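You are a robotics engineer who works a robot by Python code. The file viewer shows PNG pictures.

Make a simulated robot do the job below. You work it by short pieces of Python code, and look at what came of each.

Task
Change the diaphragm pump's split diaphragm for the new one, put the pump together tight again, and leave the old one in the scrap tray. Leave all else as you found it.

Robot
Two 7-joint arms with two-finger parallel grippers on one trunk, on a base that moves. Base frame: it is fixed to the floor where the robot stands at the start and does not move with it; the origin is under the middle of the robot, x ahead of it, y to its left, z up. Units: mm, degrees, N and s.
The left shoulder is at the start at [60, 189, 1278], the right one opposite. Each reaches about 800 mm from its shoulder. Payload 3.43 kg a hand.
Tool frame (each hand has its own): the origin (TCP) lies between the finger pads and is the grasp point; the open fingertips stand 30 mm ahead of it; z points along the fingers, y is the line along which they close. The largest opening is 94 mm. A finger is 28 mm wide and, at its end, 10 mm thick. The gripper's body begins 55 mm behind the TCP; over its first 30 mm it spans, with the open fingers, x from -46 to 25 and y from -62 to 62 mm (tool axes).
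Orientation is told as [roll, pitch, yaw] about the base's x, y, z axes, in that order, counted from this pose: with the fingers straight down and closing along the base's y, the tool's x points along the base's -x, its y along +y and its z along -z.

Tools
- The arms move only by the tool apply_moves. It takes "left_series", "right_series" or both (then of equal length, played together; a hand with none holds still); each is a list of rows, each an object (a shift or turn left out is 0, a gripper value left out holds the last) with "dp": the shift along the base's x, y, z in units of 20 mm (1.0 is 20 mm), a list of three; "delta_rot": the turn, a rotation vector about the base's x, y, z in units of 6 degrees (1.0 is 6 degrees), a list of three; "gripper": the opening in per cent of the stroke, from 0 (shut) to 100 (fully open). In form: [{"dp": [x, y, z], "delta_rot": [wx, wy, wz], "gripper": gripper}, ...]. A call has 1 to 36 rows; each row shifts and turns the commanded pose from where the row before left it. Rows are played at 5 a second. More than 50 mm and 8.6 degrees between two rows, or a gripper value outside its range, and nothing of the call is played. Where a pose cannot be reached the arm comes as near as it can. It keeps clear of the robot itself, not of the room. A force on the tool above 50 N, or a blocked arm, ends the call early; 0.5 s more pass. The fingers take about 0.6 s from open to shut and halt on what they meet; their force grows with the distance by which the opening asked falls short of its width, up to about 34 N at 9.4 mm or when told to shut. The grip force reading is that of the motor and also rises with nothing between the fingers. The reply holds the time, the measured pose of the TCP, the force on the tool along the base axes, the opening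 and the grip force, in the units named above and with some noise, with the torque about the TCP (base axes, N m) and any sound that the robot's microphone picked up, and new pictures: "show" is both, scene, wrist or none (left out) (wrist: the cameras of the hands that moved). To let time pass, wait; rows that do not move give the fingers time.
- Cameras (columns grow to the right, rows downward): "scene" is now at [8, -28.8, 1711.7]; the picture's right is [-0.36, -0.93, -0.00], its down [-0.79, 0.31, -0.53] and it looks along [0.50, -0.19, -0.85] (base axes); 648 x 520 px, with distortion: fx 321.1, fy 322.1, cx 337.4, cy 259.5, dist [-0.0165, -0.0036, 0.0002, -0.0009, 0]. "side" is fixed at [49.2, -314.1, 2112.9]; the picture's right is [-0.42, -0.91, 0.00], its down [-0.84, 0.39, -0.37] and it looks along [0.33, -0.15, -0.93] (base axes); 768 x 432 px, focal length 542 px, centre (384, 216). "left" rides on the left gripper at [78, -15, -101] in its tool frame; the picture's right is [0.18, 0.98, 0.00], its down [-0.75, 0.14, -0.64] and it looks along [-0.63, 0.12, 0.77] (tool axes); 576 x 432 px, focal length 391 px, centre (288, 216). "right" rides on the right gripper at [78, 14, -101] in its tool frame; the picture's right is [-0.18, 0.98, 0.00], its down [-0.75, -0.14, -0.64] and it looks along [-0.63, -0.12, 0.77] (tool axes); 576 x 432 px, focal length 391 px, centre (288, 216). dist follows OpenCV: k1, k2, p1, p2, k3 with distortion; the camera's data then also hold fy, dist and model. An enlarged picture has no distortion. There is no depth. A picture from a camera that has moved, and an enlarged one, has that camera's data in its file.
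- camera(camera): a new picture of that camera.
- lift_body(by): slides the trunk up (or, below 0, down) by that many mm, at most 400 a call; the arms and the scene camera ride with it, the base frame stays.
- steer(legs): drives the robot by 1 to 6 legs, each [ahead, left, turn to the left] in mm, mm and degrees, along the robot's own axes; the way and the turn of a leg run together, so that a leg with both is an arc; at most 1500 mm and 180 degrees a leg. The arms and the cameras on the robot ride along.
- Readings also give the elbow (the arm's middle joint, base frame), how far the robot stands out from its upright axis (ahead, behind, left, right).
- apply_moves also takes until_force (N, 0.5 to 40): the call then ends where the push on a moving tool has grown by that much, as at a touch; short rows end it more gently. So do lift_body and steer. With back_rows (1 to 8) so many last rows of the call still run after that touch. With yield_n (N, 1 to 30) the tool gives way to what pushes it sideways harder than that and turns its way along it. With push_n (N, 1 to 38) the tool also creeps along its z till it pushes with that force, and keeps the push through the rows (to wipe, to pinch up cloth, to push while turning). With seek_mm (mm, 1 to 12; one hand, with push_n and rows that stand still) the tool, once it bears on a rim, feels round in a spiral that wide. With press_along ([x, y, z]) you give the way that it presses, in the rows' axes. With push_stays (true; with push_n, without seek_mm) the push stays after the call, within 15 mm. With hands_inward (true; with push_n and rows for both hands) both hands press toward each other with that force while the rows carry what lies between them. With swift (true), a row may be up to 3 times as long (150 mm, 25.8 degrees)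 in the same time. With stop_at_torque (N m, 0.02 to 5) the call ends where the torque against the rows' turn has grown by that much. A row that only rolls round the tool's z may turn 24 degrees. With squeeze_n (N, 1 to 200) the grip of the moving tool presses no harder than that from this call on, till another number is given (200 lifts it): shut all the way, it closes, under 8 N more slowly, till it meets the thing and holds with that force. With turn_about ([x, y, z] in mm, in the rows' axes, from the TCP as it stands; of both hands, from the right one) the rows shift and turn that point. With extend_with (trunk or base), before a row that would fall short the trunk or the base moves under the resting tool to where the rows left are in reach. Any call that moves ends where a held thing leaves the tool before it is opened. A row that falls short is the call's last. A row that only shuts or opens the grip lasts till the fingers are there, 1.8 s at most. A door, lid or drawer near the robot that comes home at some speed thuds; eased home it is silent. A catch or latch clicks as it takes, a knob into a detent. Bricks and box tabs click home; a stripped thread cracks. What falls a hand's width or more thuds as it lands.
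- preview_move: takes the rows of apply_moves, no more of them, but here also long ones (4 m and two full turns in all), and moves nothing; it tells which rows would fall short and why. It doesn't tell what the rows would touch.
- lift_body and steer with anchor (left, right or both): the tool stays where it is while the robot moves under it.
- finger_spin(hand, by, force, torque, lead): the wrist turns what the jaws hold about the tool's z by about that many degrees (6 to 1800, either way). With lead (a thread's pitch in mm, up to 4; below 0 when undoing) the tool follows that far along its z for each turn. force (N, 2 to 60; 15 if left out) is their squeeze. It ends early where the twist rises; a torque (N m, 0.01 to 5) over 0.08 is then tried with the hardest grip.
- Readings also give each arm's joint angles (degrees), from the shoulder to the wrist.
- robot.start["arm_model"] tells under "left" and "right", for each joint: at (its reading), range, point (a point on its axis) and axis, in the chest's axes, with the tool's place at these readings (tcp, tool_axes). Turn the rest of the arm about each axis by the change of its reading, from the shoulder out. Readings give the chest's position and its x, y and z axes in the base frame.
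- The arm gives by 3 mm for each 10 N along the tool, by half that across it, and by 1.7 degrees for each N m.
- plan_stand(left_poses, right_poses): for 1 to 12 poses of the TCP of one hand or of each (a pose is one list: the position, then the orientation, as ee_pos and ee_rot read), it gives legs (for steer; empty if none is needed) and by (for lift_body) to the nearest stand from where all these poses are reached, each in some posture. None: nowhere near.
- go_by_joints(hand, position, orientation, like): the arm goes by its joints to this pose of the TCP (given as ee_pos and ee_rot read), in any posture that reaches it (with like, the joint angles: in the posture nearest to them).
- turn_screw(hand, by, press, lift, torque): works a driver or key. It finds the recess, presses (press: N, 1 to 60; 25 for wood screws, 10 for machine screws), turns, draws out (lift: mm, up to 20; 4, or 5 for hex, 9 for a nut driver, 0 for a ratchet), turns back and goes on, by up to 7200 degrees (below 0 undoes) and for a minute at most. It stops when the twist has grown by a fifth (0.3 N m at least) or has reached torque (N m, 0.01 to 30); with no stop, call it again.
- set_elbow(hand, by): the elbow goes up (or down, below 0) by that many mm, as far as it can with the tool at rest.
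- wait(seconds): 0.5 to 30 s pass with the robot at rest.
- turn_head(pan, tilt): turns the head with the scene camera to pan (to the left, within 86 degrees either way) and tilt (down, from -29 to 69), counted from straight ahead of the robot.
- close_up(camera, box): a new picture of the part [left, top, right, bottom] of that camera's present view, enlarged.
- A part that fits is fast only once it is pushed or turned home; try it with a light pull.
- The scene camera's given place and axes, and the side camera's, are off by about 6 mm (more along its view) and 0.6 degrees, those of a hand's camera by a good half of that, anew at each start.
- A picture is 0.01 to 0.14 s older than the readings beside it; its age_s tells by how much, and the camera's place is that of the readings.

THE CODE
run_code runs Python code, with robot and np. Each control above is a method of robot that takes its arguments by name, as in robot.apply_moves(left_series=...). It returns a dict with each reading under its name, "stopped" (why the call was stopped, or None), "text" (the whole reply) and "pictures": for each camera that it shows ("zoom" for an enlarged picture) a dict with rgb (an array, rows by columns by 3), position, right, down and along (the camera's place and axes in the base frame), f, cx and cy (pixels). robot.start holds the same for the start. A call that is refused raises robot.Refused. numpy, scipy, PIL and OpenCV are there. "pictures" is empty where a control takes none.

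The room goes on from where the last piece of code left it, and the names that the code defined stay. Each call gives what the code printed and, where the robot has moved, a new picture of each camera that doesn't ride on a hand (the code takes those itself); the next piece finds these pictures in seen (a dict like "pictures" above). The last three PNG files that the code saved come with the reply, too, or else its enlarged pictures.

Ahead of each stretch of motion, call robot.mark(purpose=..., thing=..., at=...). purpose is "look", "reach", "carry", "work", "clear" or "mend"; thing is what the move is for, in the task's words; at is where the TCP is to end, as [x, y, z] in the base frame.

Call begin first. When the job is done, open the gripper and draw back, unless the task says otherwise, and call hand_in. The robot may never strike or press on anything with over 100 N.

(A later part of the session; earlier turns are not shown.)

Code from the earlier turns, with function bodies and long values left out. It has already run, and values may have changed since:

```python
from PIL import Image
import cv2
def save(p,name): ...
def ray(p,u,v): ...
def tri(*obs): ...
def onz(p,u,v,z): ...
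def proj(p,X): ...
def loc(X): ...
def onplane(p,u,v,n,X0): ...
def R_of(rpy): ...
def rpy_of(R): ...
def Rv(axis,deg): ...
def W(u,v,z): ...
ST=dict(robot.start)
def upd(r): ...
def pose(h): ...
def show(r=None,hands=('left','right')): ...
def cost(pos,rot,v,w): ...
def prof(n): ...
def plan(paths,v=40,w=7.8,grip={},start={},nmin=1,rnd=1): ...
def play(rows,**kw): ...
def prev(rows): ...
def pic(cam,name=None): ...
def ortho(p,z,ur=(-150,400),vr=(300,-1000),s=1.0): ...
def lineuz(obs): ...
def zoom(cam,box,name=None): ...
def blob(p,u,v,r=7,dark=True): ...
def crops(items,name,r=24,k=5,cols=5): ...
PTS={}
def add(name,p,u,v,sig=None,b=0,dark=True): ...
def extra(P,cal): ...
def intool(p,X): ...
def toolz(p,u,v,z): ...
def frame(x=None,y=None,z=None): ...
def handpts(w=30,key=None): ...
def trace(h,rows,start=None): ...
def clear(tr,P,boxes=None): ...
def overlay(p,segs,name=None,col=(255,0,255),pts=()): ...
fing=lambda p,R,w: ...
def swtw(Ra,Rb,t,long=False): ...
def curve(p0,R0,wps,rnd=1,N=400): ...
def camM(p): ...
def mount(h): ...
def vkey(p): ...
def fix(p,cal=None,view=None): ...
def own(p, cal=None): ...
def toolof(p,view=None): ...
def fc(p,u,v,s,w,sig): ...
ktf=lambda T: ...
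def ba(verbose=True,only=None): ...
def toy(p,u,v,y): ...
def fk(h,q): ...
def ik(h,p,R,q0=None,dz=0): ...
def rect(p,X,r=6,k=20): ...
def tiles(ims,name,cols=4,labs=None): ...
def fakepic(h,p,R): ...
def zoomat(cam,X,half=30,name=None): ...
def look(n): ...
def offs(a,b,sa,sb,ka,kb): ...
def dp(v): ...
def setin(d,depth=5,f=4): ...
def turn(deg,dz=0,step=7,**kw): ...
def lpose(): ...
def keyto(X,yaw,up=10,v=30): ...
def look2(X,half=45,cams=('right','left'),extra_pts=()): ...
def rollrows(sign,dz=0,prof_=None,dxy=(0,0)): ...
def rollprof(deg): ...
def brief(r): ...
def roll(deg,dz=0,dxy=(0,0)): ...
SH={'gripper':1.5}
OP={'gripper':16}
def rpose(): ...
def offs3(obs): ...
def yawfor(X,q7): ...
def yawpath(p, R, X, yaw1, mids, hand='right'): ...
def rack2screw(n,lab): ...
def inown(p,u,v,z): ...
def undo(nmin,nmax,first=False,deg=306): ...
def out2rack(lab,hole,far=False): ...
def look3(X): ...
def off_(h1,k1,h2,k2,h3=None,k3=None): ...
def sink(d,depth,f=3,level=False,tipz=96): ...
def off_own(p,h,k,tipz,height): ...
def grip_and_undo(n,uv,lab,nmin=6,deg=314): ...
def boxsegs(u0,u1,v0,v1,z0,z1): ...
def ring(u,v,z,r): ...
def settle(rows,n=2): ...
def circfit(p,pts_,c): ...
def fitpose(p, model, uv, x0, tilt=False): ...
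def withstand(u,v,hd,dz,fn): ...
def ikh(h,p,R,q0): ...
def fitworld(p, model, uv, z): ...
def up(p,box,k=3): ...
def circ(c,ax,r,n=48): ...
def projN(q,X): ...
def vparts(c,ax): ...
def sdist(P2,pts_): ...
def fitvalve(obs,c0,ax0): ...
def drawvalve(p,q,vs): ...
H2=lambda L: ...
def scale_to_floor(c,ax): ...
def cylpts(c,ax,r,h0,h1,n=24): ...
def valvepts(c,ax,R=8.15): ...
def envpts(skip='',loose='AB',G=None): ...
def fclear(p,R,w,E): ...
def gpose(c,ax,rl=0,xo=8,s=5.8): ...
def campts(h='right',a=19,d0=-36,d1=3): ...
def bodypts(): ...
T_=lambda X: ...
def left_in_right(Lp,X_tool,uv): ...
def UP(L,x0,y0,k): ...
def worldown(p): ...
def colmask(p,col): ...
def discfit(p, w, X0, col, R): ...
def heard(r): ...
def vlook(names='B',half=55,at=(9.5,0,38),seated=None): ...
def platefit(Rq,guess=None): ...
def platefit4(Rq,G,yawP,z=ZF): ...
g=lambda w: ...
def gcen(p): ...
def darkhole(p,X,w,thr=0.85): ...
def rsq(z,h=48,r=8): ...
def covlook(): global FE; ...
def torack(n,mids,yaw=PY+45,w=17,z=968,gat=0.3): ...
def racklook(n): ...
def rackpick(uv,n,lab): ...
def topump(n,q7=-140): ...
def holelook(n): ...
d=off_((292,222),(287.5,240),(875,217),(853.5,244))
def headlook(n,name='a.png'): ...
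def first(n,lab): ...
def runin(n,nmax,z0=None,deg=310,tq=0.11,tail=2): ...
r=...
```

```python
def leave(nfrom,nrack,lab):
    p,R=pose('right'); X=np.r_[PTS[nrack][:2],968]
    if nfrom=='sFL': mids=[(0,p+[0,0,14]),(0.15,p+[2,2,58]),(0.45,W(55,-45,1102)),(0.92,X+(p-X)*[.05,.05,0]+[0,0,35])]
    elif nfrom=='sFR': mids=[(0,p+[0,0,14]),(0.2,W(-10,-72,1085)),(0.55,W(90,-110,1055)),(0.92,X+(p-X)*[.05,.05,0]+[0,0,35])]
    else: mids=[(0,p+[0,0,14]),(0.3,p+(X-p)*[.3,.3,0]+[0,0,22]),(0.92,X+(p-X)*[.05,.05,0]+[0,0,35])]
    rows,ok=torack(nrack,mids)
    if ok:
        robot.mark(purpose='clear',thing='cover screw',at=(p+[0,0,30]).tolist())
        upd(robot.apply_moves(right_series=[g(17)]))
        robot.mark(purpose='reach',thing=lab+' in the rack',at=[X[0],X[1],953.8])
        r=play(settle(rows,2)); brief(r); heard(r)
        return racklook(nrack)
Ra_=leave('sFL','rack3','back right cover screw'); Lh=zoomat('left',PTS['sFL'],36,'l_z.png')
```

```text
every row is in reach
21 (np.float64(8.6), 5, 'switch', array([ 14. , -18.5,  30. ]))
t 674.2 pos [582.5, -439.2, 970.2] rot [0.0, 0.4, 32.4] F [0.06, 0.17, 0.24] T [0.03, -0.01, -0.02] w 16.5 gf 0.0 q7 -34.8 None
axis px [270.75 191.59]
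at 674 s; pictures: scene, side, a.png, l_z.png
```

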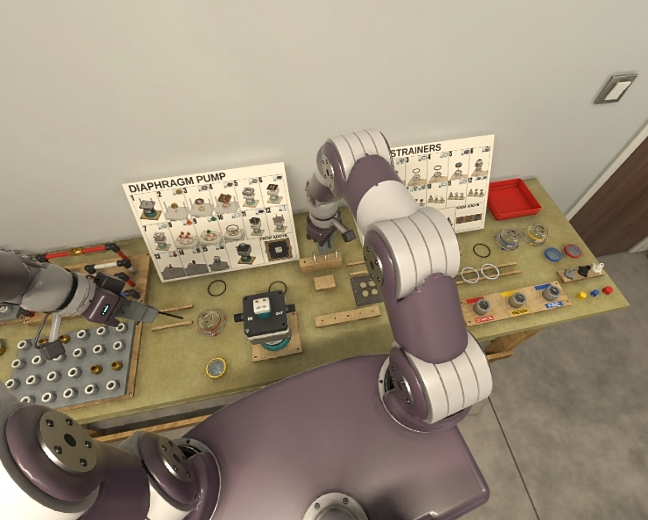

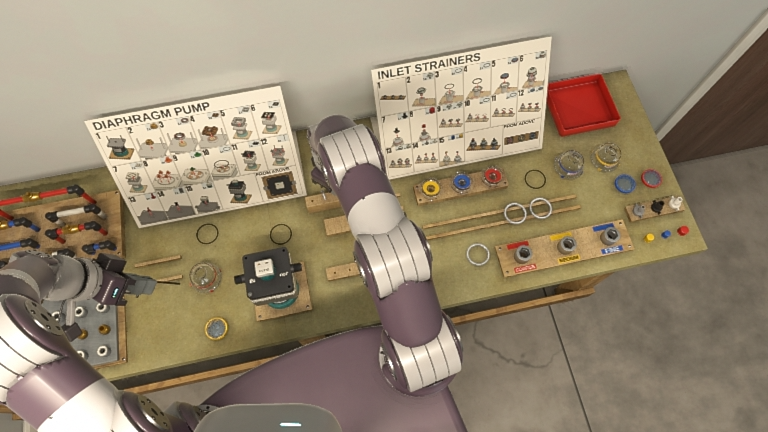

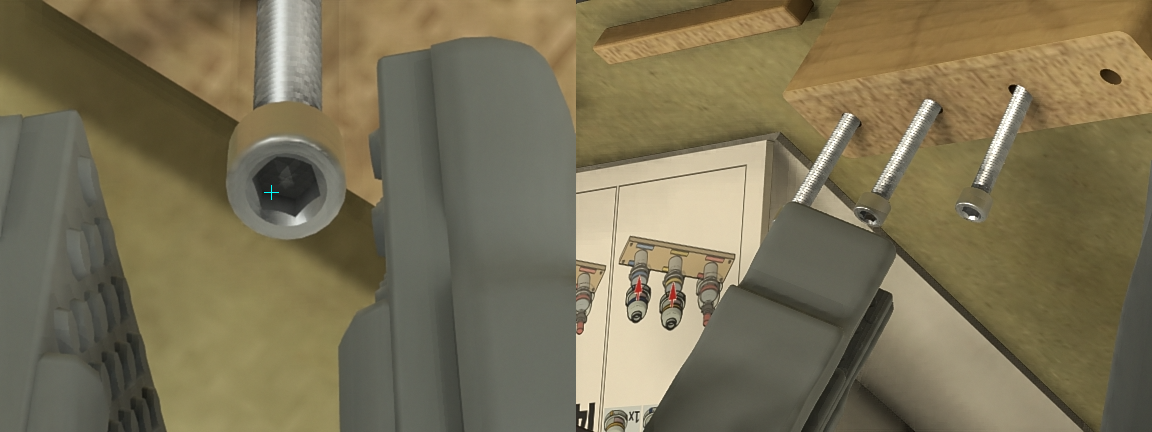

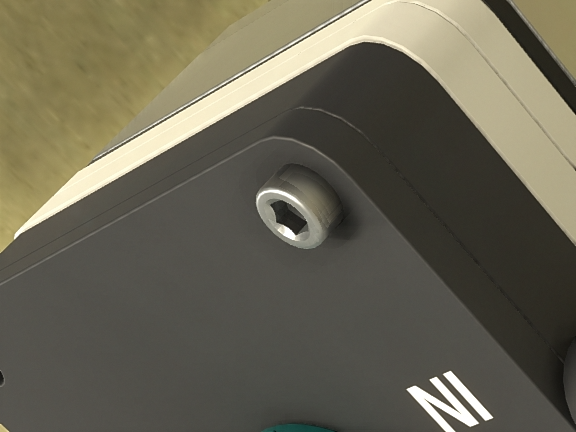

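```python
if rackpick((286,189),'sBR','back right cover screw'):
    rows,ok=topump('sBR')
    if ok:
        r=play(settle(rows,3)); brief(r); Ra_,La=holelook('sBR')
```

```text
head in tool [ 0.01  1.04 41.2 ]
t 675.9 pos [581.2, -438.0, 953.2] rot [0.0, 0.5, 32.4] F [-0.14, 0.1, 0.27] T [0.05, 0.01, -0.03] w 6.8 gf 33.5 q7 -34.6 None
t 678.1 pos [584.0, -438.1, 993.8] rot [0.0, 0.4, 32.4] F [-0.4, 0.8, -0.7] T [0.02, -0.02, -0.02] w 6.8 gf 33.8 q7 -34.5 None
every row is in reach
20 (np.float64(12.1), 16, 'heads', array([ 0.,  0., 97.])) yaw 163.65024439712235
to left hand 141.8413527370414
t 682.6 pos [456.1, -271.1, 1121.5] rot [0.4, 0.0, 164.0] F [-0.1, -0.06, -0.2] T [-0.02, -0.04, -0.02] w 6.8 gf 33.9 q7 -139.6 None
at 683 s; pictures: scene, side, a.png
```

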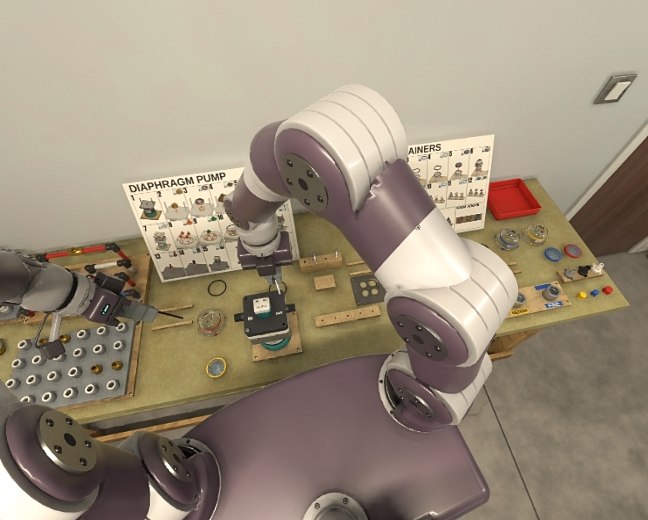

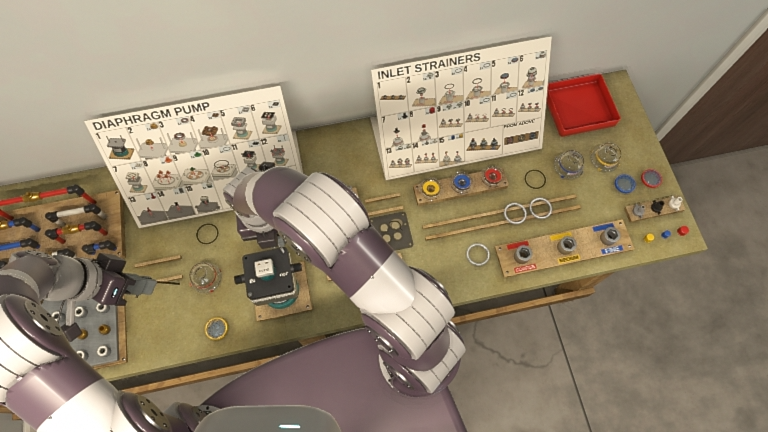

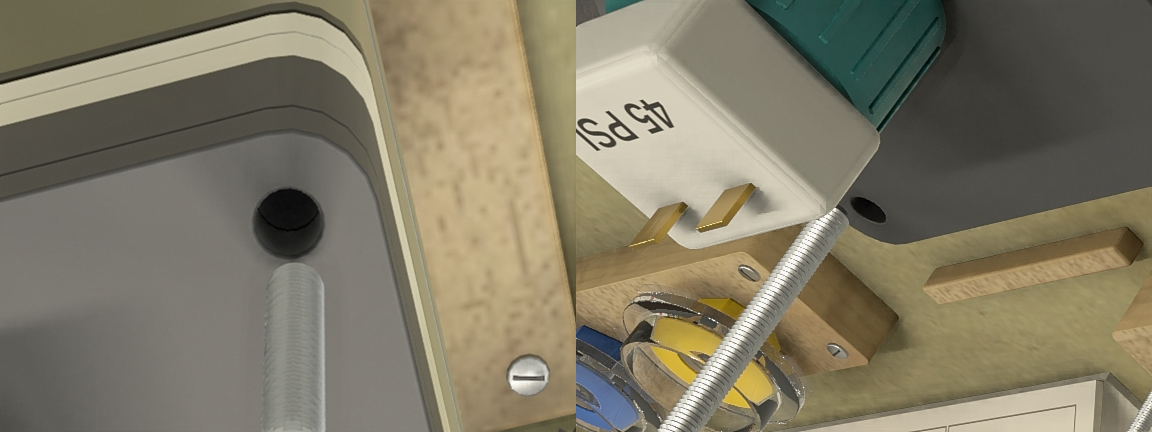

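```python
d=off_((288.5,222),(295.5,290),(868,210),(835,220))
r=upd(robot.apply_moves(right_series=[dp([-d[0]*0.6,-d[1]*0.6,-0.5]),dp([-d[0]*0.4,-d[1]*0.4,-0.7]),{},{}])); brief(r); Ra_,La=holelook('sBR')
```

```text
hole [ 458.58 -271.33 1019.12] [0.2, 0.2] tip [ 455.17 -270.14 1024.72] [0.0, 0.0] tip-hole [-3.41  1.19  5.59] tip in tool [-0.4  -0.15 96.52]
t 683.5 pos [459.6, -271.9, 1120.3] rot [0.4, 0.0, 164.0] F [-0.05, -0.09, 0.07] T [0.0, 0.03, 0.01] w 6.8 gf 34.0 q7 -140.0 None
at 684 s; pictures: scene, side, a.png
```

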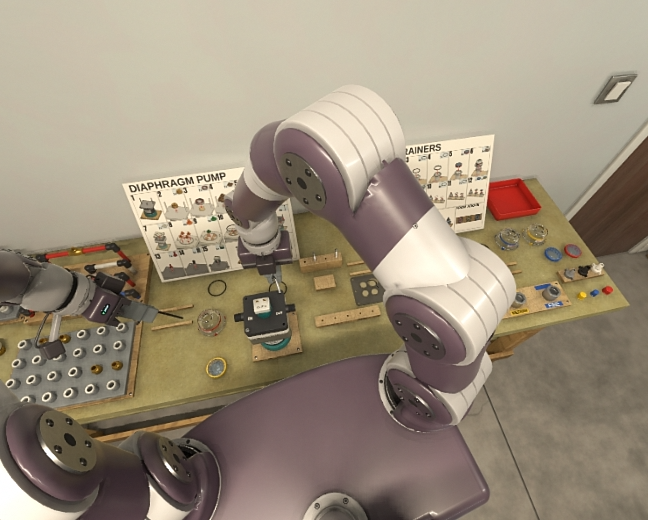

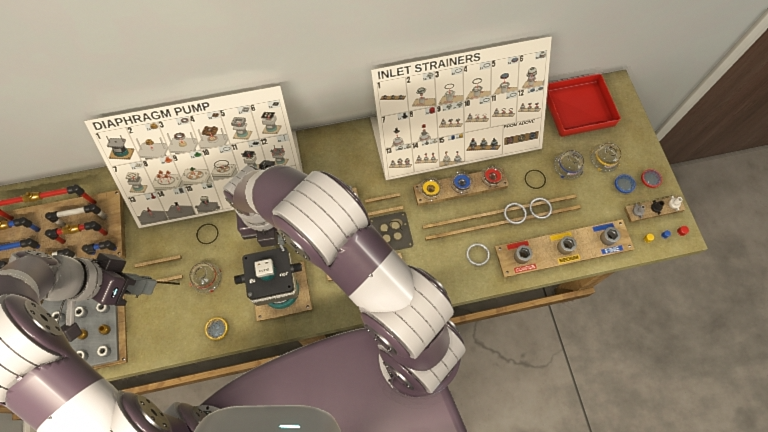

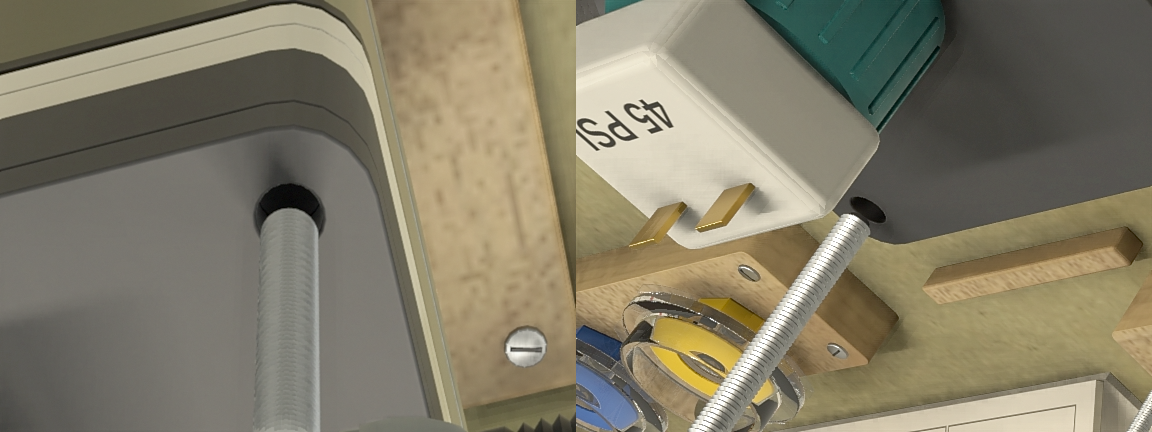

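```python
def first(n,lab):
    robot.mark(purpose='work',thing=lab+', run in by hand',at=(np.r_[PTS[n][:2],1050.5]).tolist())
    q7=ST['right_joint angles'][6]; F=np.array(ST['right_force']); c=np.clip(F[:2]*0.1,-.3,.3)
    r=upd(robot.apply_moves(right_series=[dp([c[0],c[1],-1.5])]+roll(-(156-q7),-0.9)+[{},{}])); brief(r); heard(r)
    r=upd(robot.apply_moves(right_series=[dp([0,0,max(0,r['right_mean force'][2])*0.4+1.4]),{},{},{}])); brief(r); heard(r)
    return r
def screwin(n,lab,d):
    r,s=sink(d,67,f=3.5); heard(r)
    if s<61: return r
    r=first(n,lab)
    if r['right_mean force'][2]<-1.5: r=runin(n,6,z0=-1.2,tail=3)
    return r
d=off_((289.5,218),(289,235),(868,210),(855,225.5))
r=screwin('sBR','back right cover screw',d); Ra_,La=headlook('sBR')
```

```text
hole [ 458.76 -271.63 1018.9 ] [0.3, 0.3] tip [ 458.63 -271.6  1022.43] [0.4, 0.4] tip-hole [-0.13  0.03  3.54] tip in tool [-0.55  0.07 96.15]
t 687.9 pos [460.1, -273.0, 1053.7] rot [0.4, -0.1, 164.0] F [-2.0, 0.8, 0.2] T [0.05, 0.03, -0.01] w 6.8 gf 34.1 q7 -140.2 stopped in row 18 (right hand): the force on the tool changed by as much as was asked; the commanded pose now lies on the row's line, as far along as the tool got
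tip below top 62.76695837889338
t 691.3 pos [460.1, -271.0, 1051.9] rot [0.0, 0.2, -132.2] F [-2.59, 5.39, 7.02] T [0.15, 0.09, 0.01] w 6.8 gf 34.1 q7 155.4 None
t 692.2 pos [460.3, -270.9, 1051.9] rot [-0.1, -0.2, -132.2] F [-2.4, 7.8, -6.05] T [0.22, 0.0, 0.02] w 6.8 gf 33.8 q7 155.5 None
t 701.1 pos [459.9, -270.5, 1052.3] rot [-0.2, 0.0, -132.5] F [-1.2, 5.93, 0.15] T [0.18, 0.05, -0.04] w 6.8 gf 33.8 q7 155.6 None
t 709.6 pos [460.4, -270.8, 1049.3] rot [0.1, -0.1, -132.6] F [-2.66, 4.13, 0.11] T [0.17, 0.12, 0.01] w 7.1 gf 33.7 q7 156.1 None
t 717.6 pos [458.7, -271.8, 1048.3] rot [-0.2, -0.1, -132.4] F [-1.8, 3.17, 3.11] T [0.15, 0.12, -0.03] w 7.1 gf 33.9 q7 155.8 None
t 726.5 pos [460.6, -271.1, 1048.7] rot [-0.1, 0.0, -132.2] F [-1.68, 2.82, 5.32] T [0.03, -0.01, -0.01] w 7.1 gf 34.1 q7 156.0 None
t 735.1 pos [460.2, -270.8, 1049.6] rot [0.0, 0.1, -131.7] F [-2.69, 3.34, 9.16] T [0.11, 0.06, 0.03] w 6.7 gf 33.4 q7 155.2 None
t 741.0 pos [459.7, -272.0, 1049.5] rot [0.3, -0.2, 150.9] F [-1.1, 1.2, -0.2] T [0.02, 0.04, 0.02] w 6.7 gf 34.5 q7 -127.5 stopped in row 3 (right hand): the torque grew by the amount asked; the commanded pose is now the measured one
at 741 s; pictures: scene, side, b.png, a.png
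```

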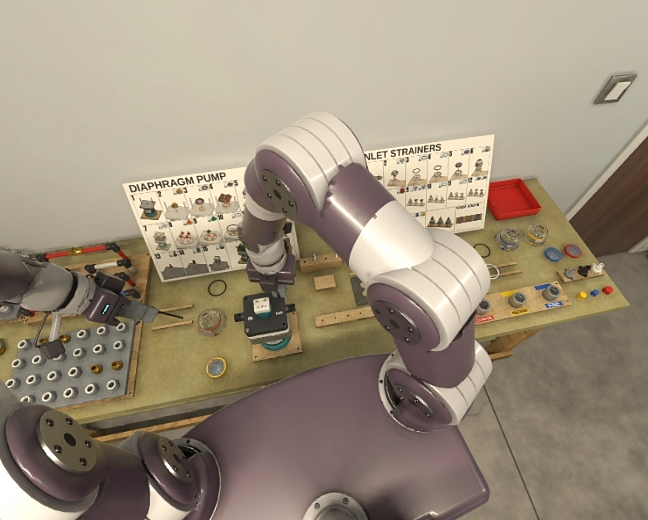

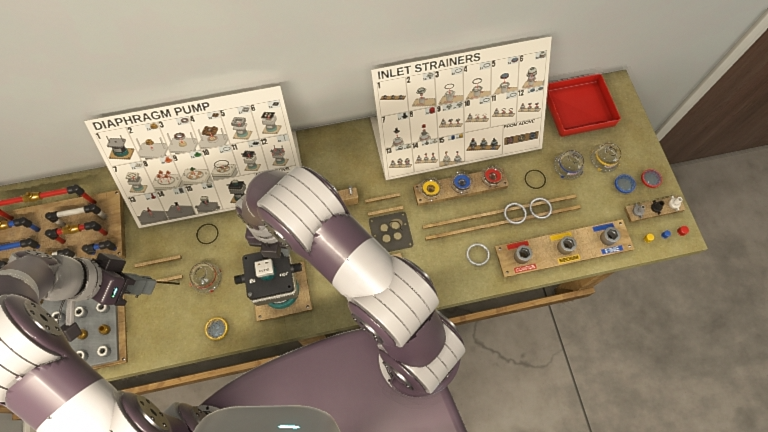

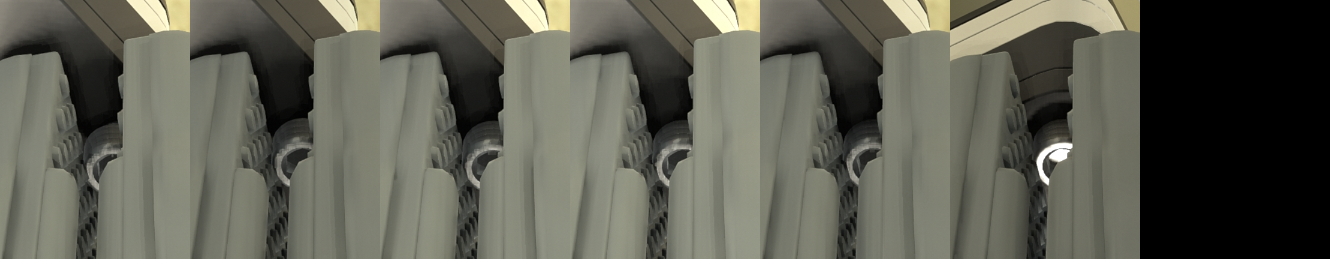

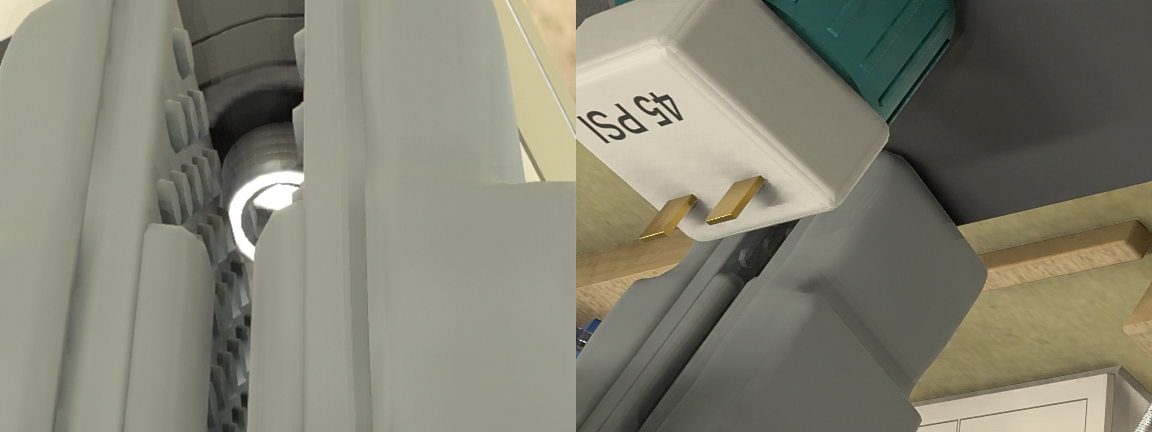

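```python
Ra_=leave('sBR','rack2','back left cover screw'); Lh=zoomat('left',PTS['sBR'],36,'l_z.png')
```

```text
every row is in reach
18 (np.float64(17.8), 0, 'switch', array([-14. , -18.5,  30. ]))
t 745.7 pos [589.8, -408.7, 968.3] rot [-0.2, 0.4, 32.5] F [0.09, -0.12, 0.1] T [0.02, -0.01, -0.02] w 16.8 gf 0.1 q7 -30.7 None
axis px [282.42 211.95]
at 746 s; pictures: scene, side, a.png, l_z.png
```

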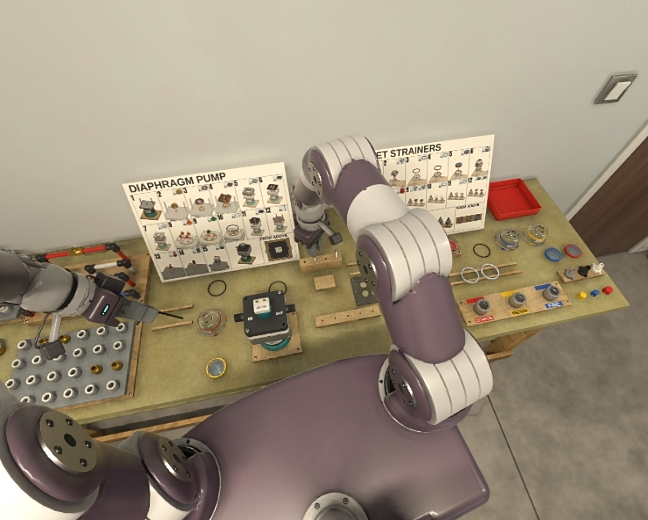

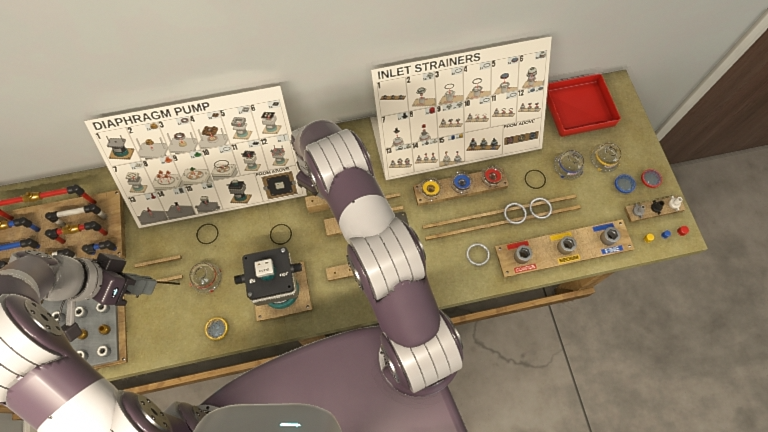

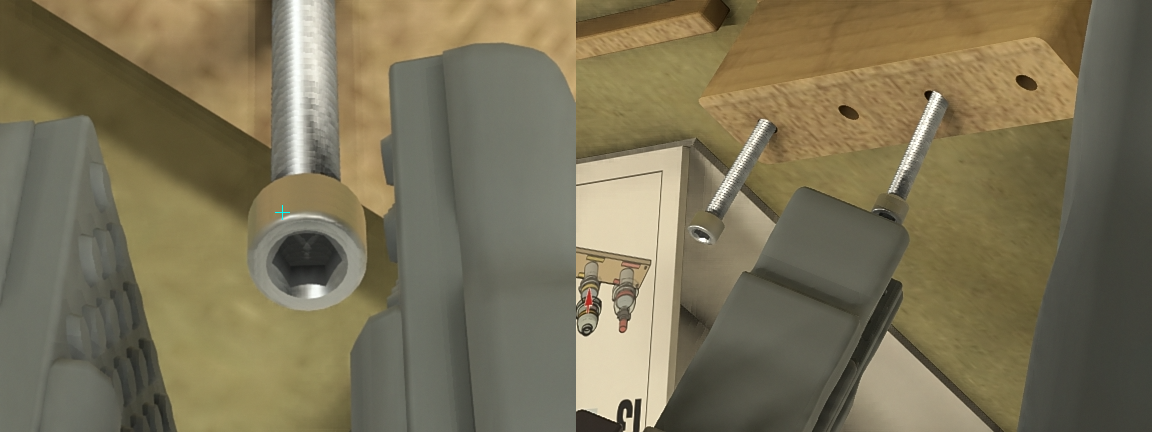

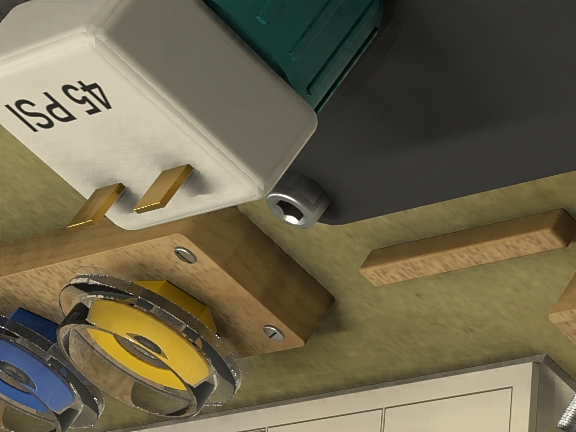

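```python
def rackdown(uv,n):
    p,R=pose('right'); h=inown(Ra_,*uv,p[2]-929); d=R@h; d[2]=0; dz=953.8-p[2]; print('head in tool',h)
    r=upd(robot.apply_moves(right_series=[dp(d*0.6+[0,0,dz*0.15]),dp(d*0.4+[0,0,dz*0.3]),dp([0,0,dz*0.35]),dp([0,0,dz*0.2]),{}])); brief(r)
    return racklook(n)
def racklift(uv,n,lab):
    p,R=pose('right'); h=inown(Ra_,*uv,p[2]-929); d=R@h; d[2]=0; print('head in tool',h)
    r=upd(robot.apply_moves(right_series=([dp(d)] if np.linalg.norm(d)>0.5 else [])+[SH,{}])); brief(r)
    if not 5<r['right_width']<10: return False
    robot.mark(purpose='carry',thing=lab,at=(np.r_[PTS[n][:2],1052]).tolist())
    r=upd(robot.apply_moves(right_series=[dp([0,0,3]),dp([0,0,7]),dp([0,0,10]),dp([0,0,10]),dp([0,0,10])],until_force=6)); brief(r)
    return not r['stopped']
Ra_=rackdown((307,261),'rack2')
```

```text
head in tool [-4.    0.92 39.3 ]
t 746.9 pos [592.2, -406.0, 952.3] rot [-0.3, 0.3, 32.6] F [0.1, 1.0, -0.2] T [0.0, 0.02, 0.01] w 16.8 gf 0.2 q7 -30.3 None
axis px [321.4  248.39]
at 747 s; pictures: scene, side, a.png
```

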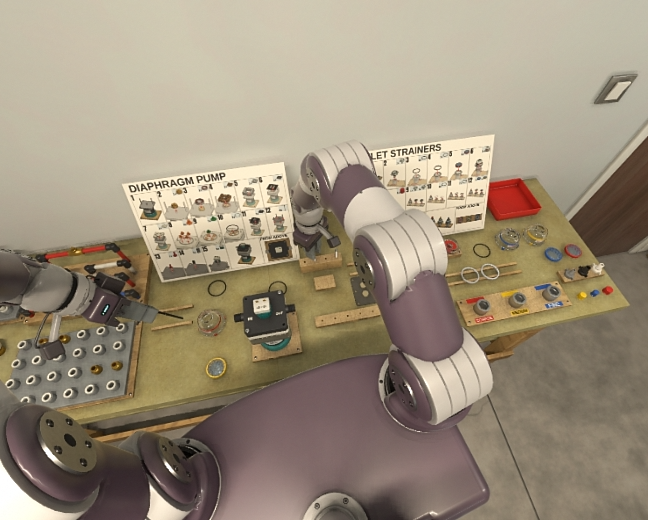

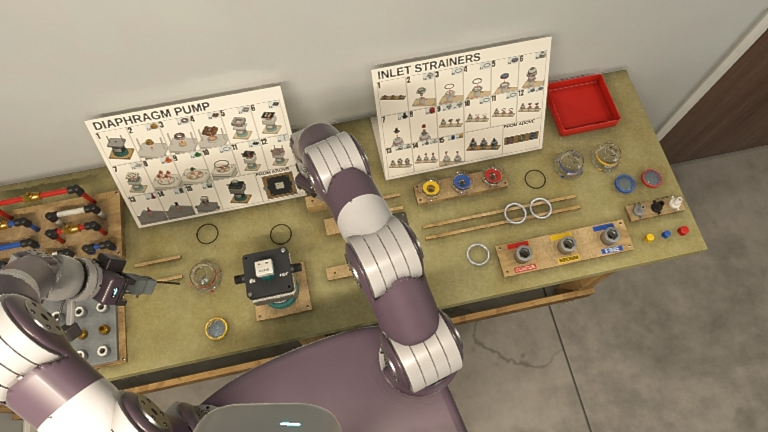

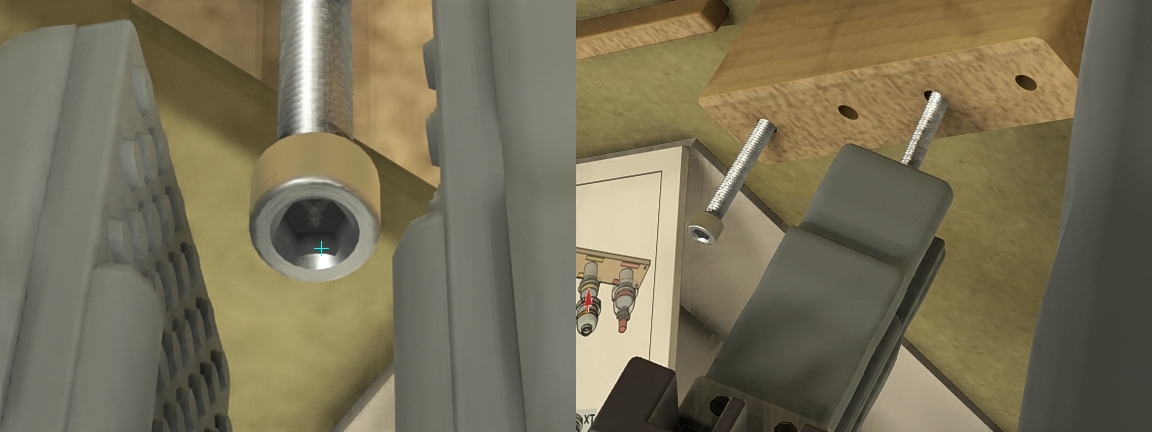

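```python
if racklift((316,237),'sBL','back left cover screw'):
    rows,ok=topump('sBL')
    if ok:
        r=play(settle(rows,3)); brief(r); Ra_,La=holelook('sBL')
```

```text
head in tool [ 0.87 -0.17 23.3 ]
t 747.8 pos [591.7, -406.3, 952.4] rot [-0.2, 0.3, 32.6] F [0.58, 0.22, 0.04] T [0.0, -0.02, 0.0] w 7.1 gf 34.0 q7 -30.4 None
t 749.8 pos [590.0, -406.4, 991.0] rot [-0.2, 0.4, 32.6] F [-0.2, 0.1, -0.5] T [0.04, -0.05, 0.01] w 7.0 gf 33.8 q7 -30.5 None
every row is in reach
21 (np.float64(14.0), 17, 'heads', array([ 0.,  0., 97.])) yaw 172.49545822142443
to left hand 67.14737830616697
t 754.5 pos [477.5, -192.4, 1124.3] rot [0.1, -0.5, 172.4] F [-0.27, -0.27, -0.4] T [-0.03, -0.02, -0.02] w 7.0 gf 33.8 q7 -140.0 None
at 755 s; pictures: scene, side, a.png
```

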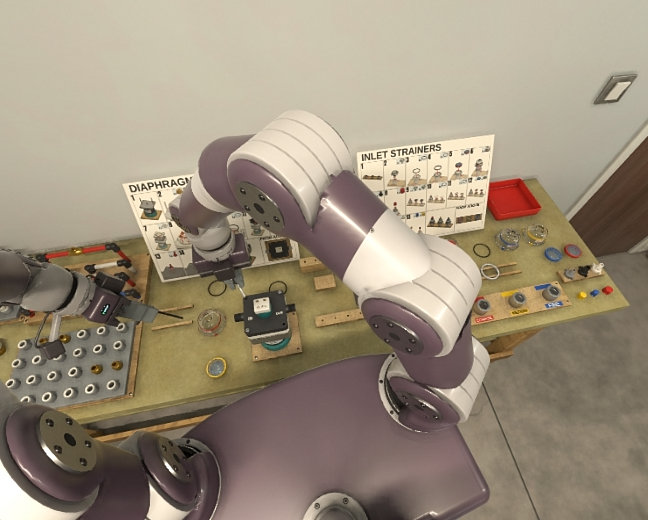

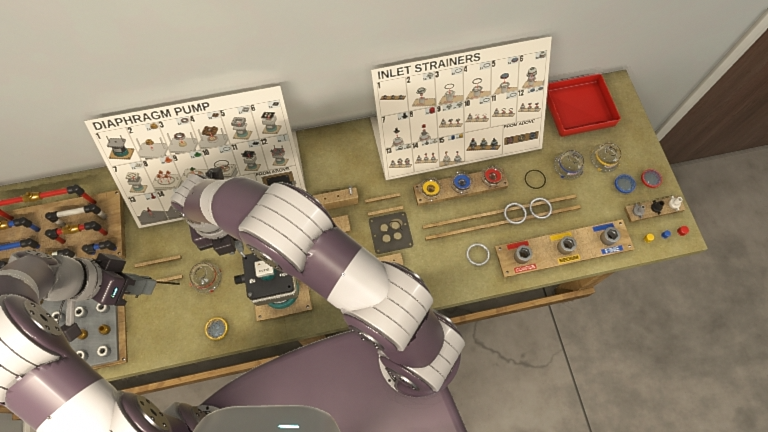

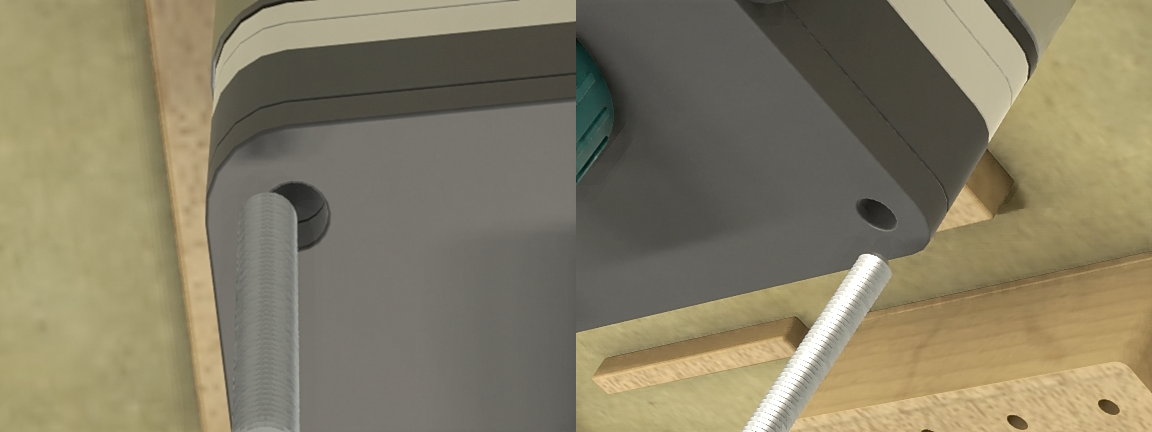

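```python
d=off_((294.5,215.5),(268.5,219),(876.5,214),(873.5,268))
def over(d,n):
    dz=max(0,d[2]-4)
    r=upd(robot.apply_moves(right_series=[dp([-d[0]*0.6,-d[1]*0.6,-dz*0.5]),dp([-d[0]*0.4,-d[1]*0.4,-dz*0.5]),{},{}])); brief(r); return holelook(n)
Ra_,La=over(d,'sBL')
```

```text
hole [ 476.5  -193.71 1018.78] [0.3, 0.3] tip [ 479.83 -192.54 1026.72] [0.2, 0.2] tip-hole [3.33 1.16 7.94] tip in tool [ 3.62  0.24 95.77]
t 755.4 pos [476.5, -194.2, 1119.7] rot [0.1, -0.5, 172.3] F [-0.17, -0.36, 0.13] T [-0.01, -0.01, 0.02] w 7.0 gf 33.8 q7 -139.9 None
at 755 s; pictures: scene, side, a.png
```

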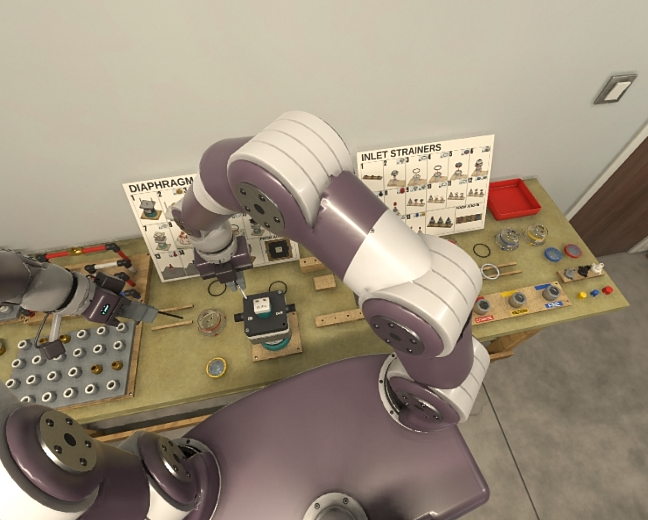

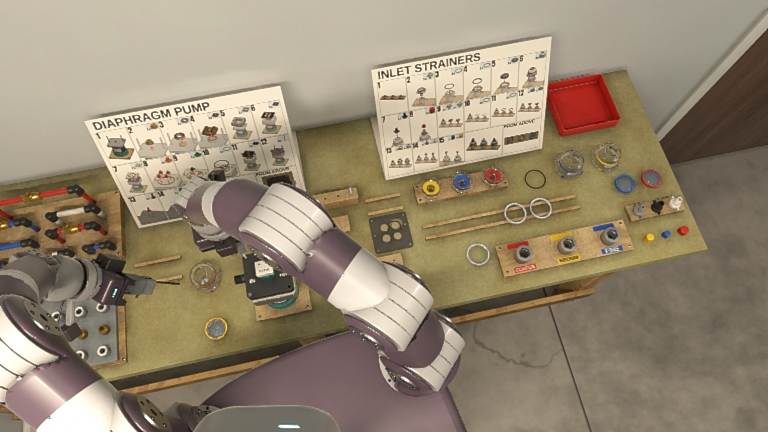

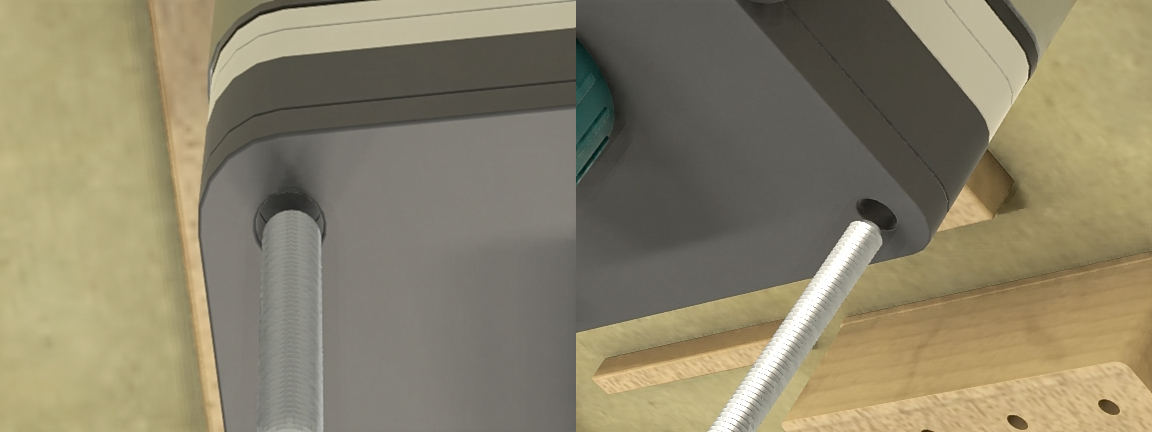

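```python
d=off_((290,223),(291.5,237),(876.5,214),(865,235))
hd=zoom('right',[240,110,336,182]); im=hd['rgb'].copy()
for X in[(0,0,24),(0,0,29),(2,0,24)]: cv2.drawMarker(im,tuple(np.round(proj(own(hd),X)).astype(int)),(0,255,255),0,10,1)
Image.fromarray(im).save('b.png'); print(inown(Ra_,291.5,237,96))
```

```text
hole [ 476.09 -193.24 1019.24] [0.6, 0.6] tip [ 476.33 -193.48 1023.01] [0.6, 0.6] tip-hole [ 0.24 -0.23  3.77] tip in tool [ 3.83 -0.1  96.23]
[ 3.34  0.24 96.  ]
at 755 s; pictures: b.png
```

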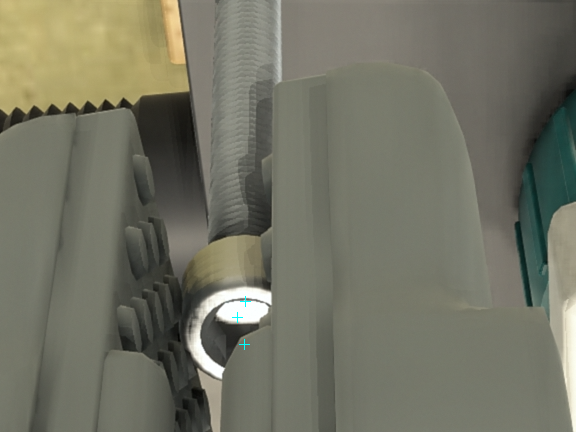

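```python
def sink2(d,lean,depth=67,f=3.5):
    z0=rpose()[0][2]; n=int(np.ceil((depth-3)/5))
    rows=[dp([-d[0]*0.8,-d[1]*0.8,-(d[2]-2)*0.6]),dp([-d[0]*0.2,-d[1]*0.2,-(d[2]-2)*0.4]),dp([0,0,-1]),dp([0,0,-1.5]),dp([0,0,-2.5])]
    rows+=[dp([-lean[0]/5*(1<=i<6),-lean[1]/5*(1<=i<6),-(depth-3)/n]) for i in range(n)]
    r=upd(robot.apply_moves(right_series=rows,until_force=f)); brief(r); s=z0-rpose()[0][2]-d[2]; print('tip below top',s); return r,s
def screwin(n,lab,d,lean=(0,0)):
    r,s=sink2(d,lean); heard(r)
    if s<61: return r
    r=first(n,lab)
    if r['right_mean force'][2]<-1.5: r=runin(n,6,z0=-1.2,tail=3)
    return r
p,R=pose('right'); lean=R@(np.array([0.8,0,24])-[3.4,0.1,96]); print(lean)
r=screwin('sBL','back left cover screw',d,lean); Ra_,La=headlook('sBL')
```

```text
[-1.92  0.49 72.02]
t 759.8 pos [476.7, -193.4, 1052.5] rot [0.1, -0.5, 172.3] F [0.7, -1.3, 0.0] T [-0.08, 0.07, 0.0] w 7.0 gf 34.6 q7 -140.0 stopped in row 18 (right hand): the force on the tool changed by as much as was asked; the commanded pose now lies on the row's line, as far along as the tool got
tip below top 63.76152763955656
t 763.2 pos [475.6, -194.1, 1051.9] rot [-0.3, -0.2, -123.4] F [-1.59, 1.22, 4.84] T [0.05, 0.04, 0.01] w 7.0 gf 34.0 q7 155.7 None
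t 764.1 pos [475.7, -194.1, 1052.0] rot [-0.3, -0.2, -123.4] F [-0.81, 2.24, -3.2] T [0.09, -0.02, -0.01] w 7.0 gf 33.8 q7 155.7 None
t 772.6 pos [475.9, -192.9, 1051.6] rot [-0.1, -0.2, -123.8] F [-1.32, 1.76, 1.85] T [0.11, 0.05, -0.02] w 6.7 gf 34.1 q7 156.4 None
t 780.2 pos [477.0, -193.3, 1049.9] rot [-0.2, -0.4, -123.9] F [1.88, 1.78, -0.09] T [0.03, -0.03, 0.0] w 6.7 gf 34.4 q7 156.4 None
t 787.8 pos [477.4, -192.8, 1049.7] rot [-0.3, -0.3, -123.9] F [-0.37, 3.65, 1.8] T [0.1, 0.02, -0.02] w 6.7 gf 34.0 q7 156.0 None
t 795.9 pos [477.1, -193.0, 1048.2] rot [-0.4, 0.1, -123.4] F [-0.1, 3.45, 4.8] T [0.05, -0.02, -0.01] w 6.6 gf 34.1 q7 155.4 None
t 805.1 pos [476.9, -192.4, 1049.3] rot [-0.2, 0.2, -123.4] F [1.1, 2.22, 7.68] T [0.04, -0.07, 0.02] w 6.9 gf 33.6 q7 155.7 None
t 810.4 pos [477.9, -193.8, 1048.6] rot [0.2, -0.4, 179.5] F [1.9, -1.0, 0.8] T [-0.06, -0.03, 0.04] w 6.7 gf 34.2 q7 -146.9 stopped in row 3 (right hand): the torque grew by the amount asked; the commanded pose is now the measured one
at 810 s; pictures: scene, side, b.png, a.png
```

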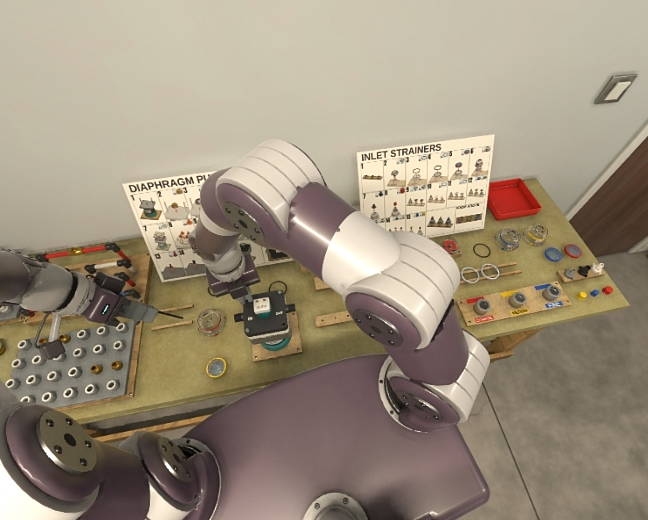

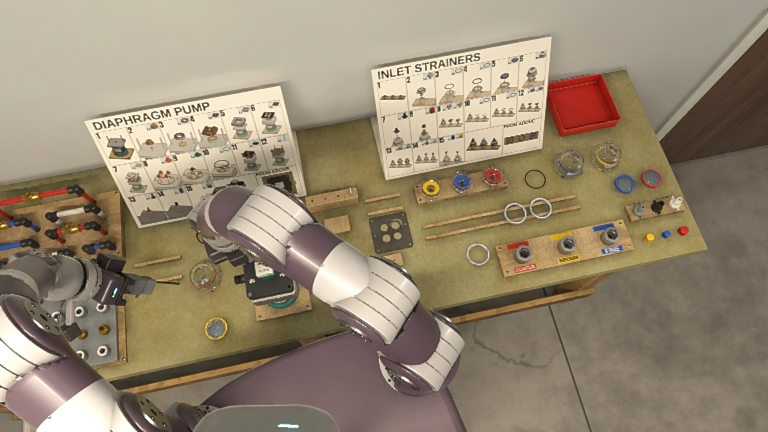

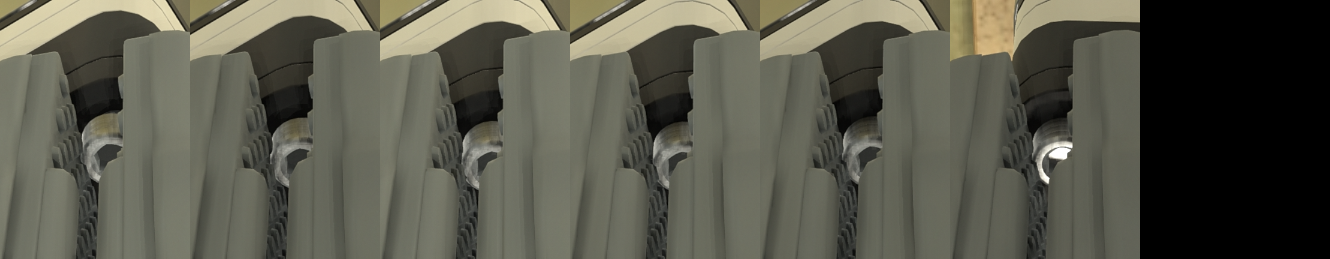

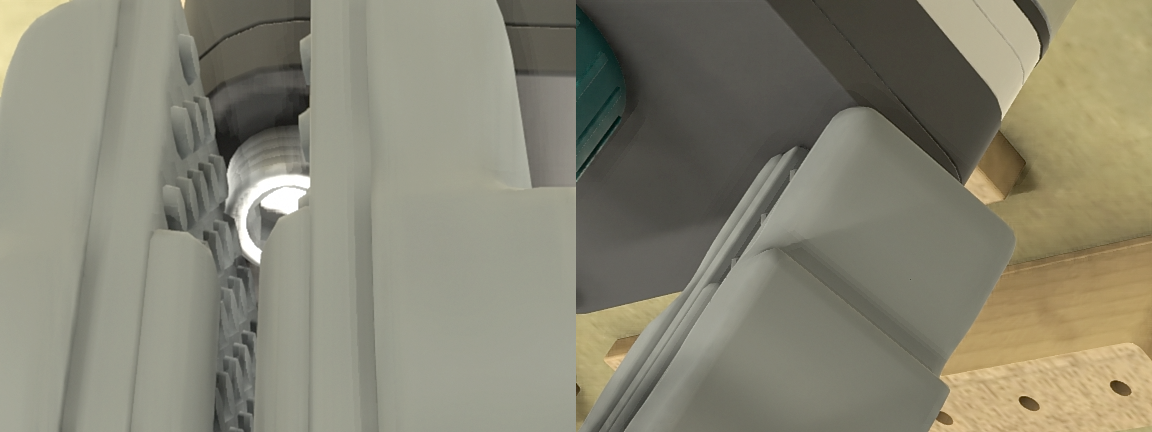

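```python
Ra_=leave('sBL','rack4','front right cover screw'); Lh=zoomat('left',PTS['sBL'],36,'l_z.png')
```

```text
every row is in reach
22 (np.float64(12.4), 0, 'switch', array([-14. ,  18.5,  30. ]))
t 816.2 pos [575.2, -469.6, 969.2] rot [-0.4, 0.2, 32.3] F [0.09, 0.14, 0.01] T [0.0, 0.03, 0.02] w 16.6 gf 0.1 q7 -37.9 None
axis px [294.57 205.12]
at 816 s; pictures: scene, side, a.png, l_z.png
```

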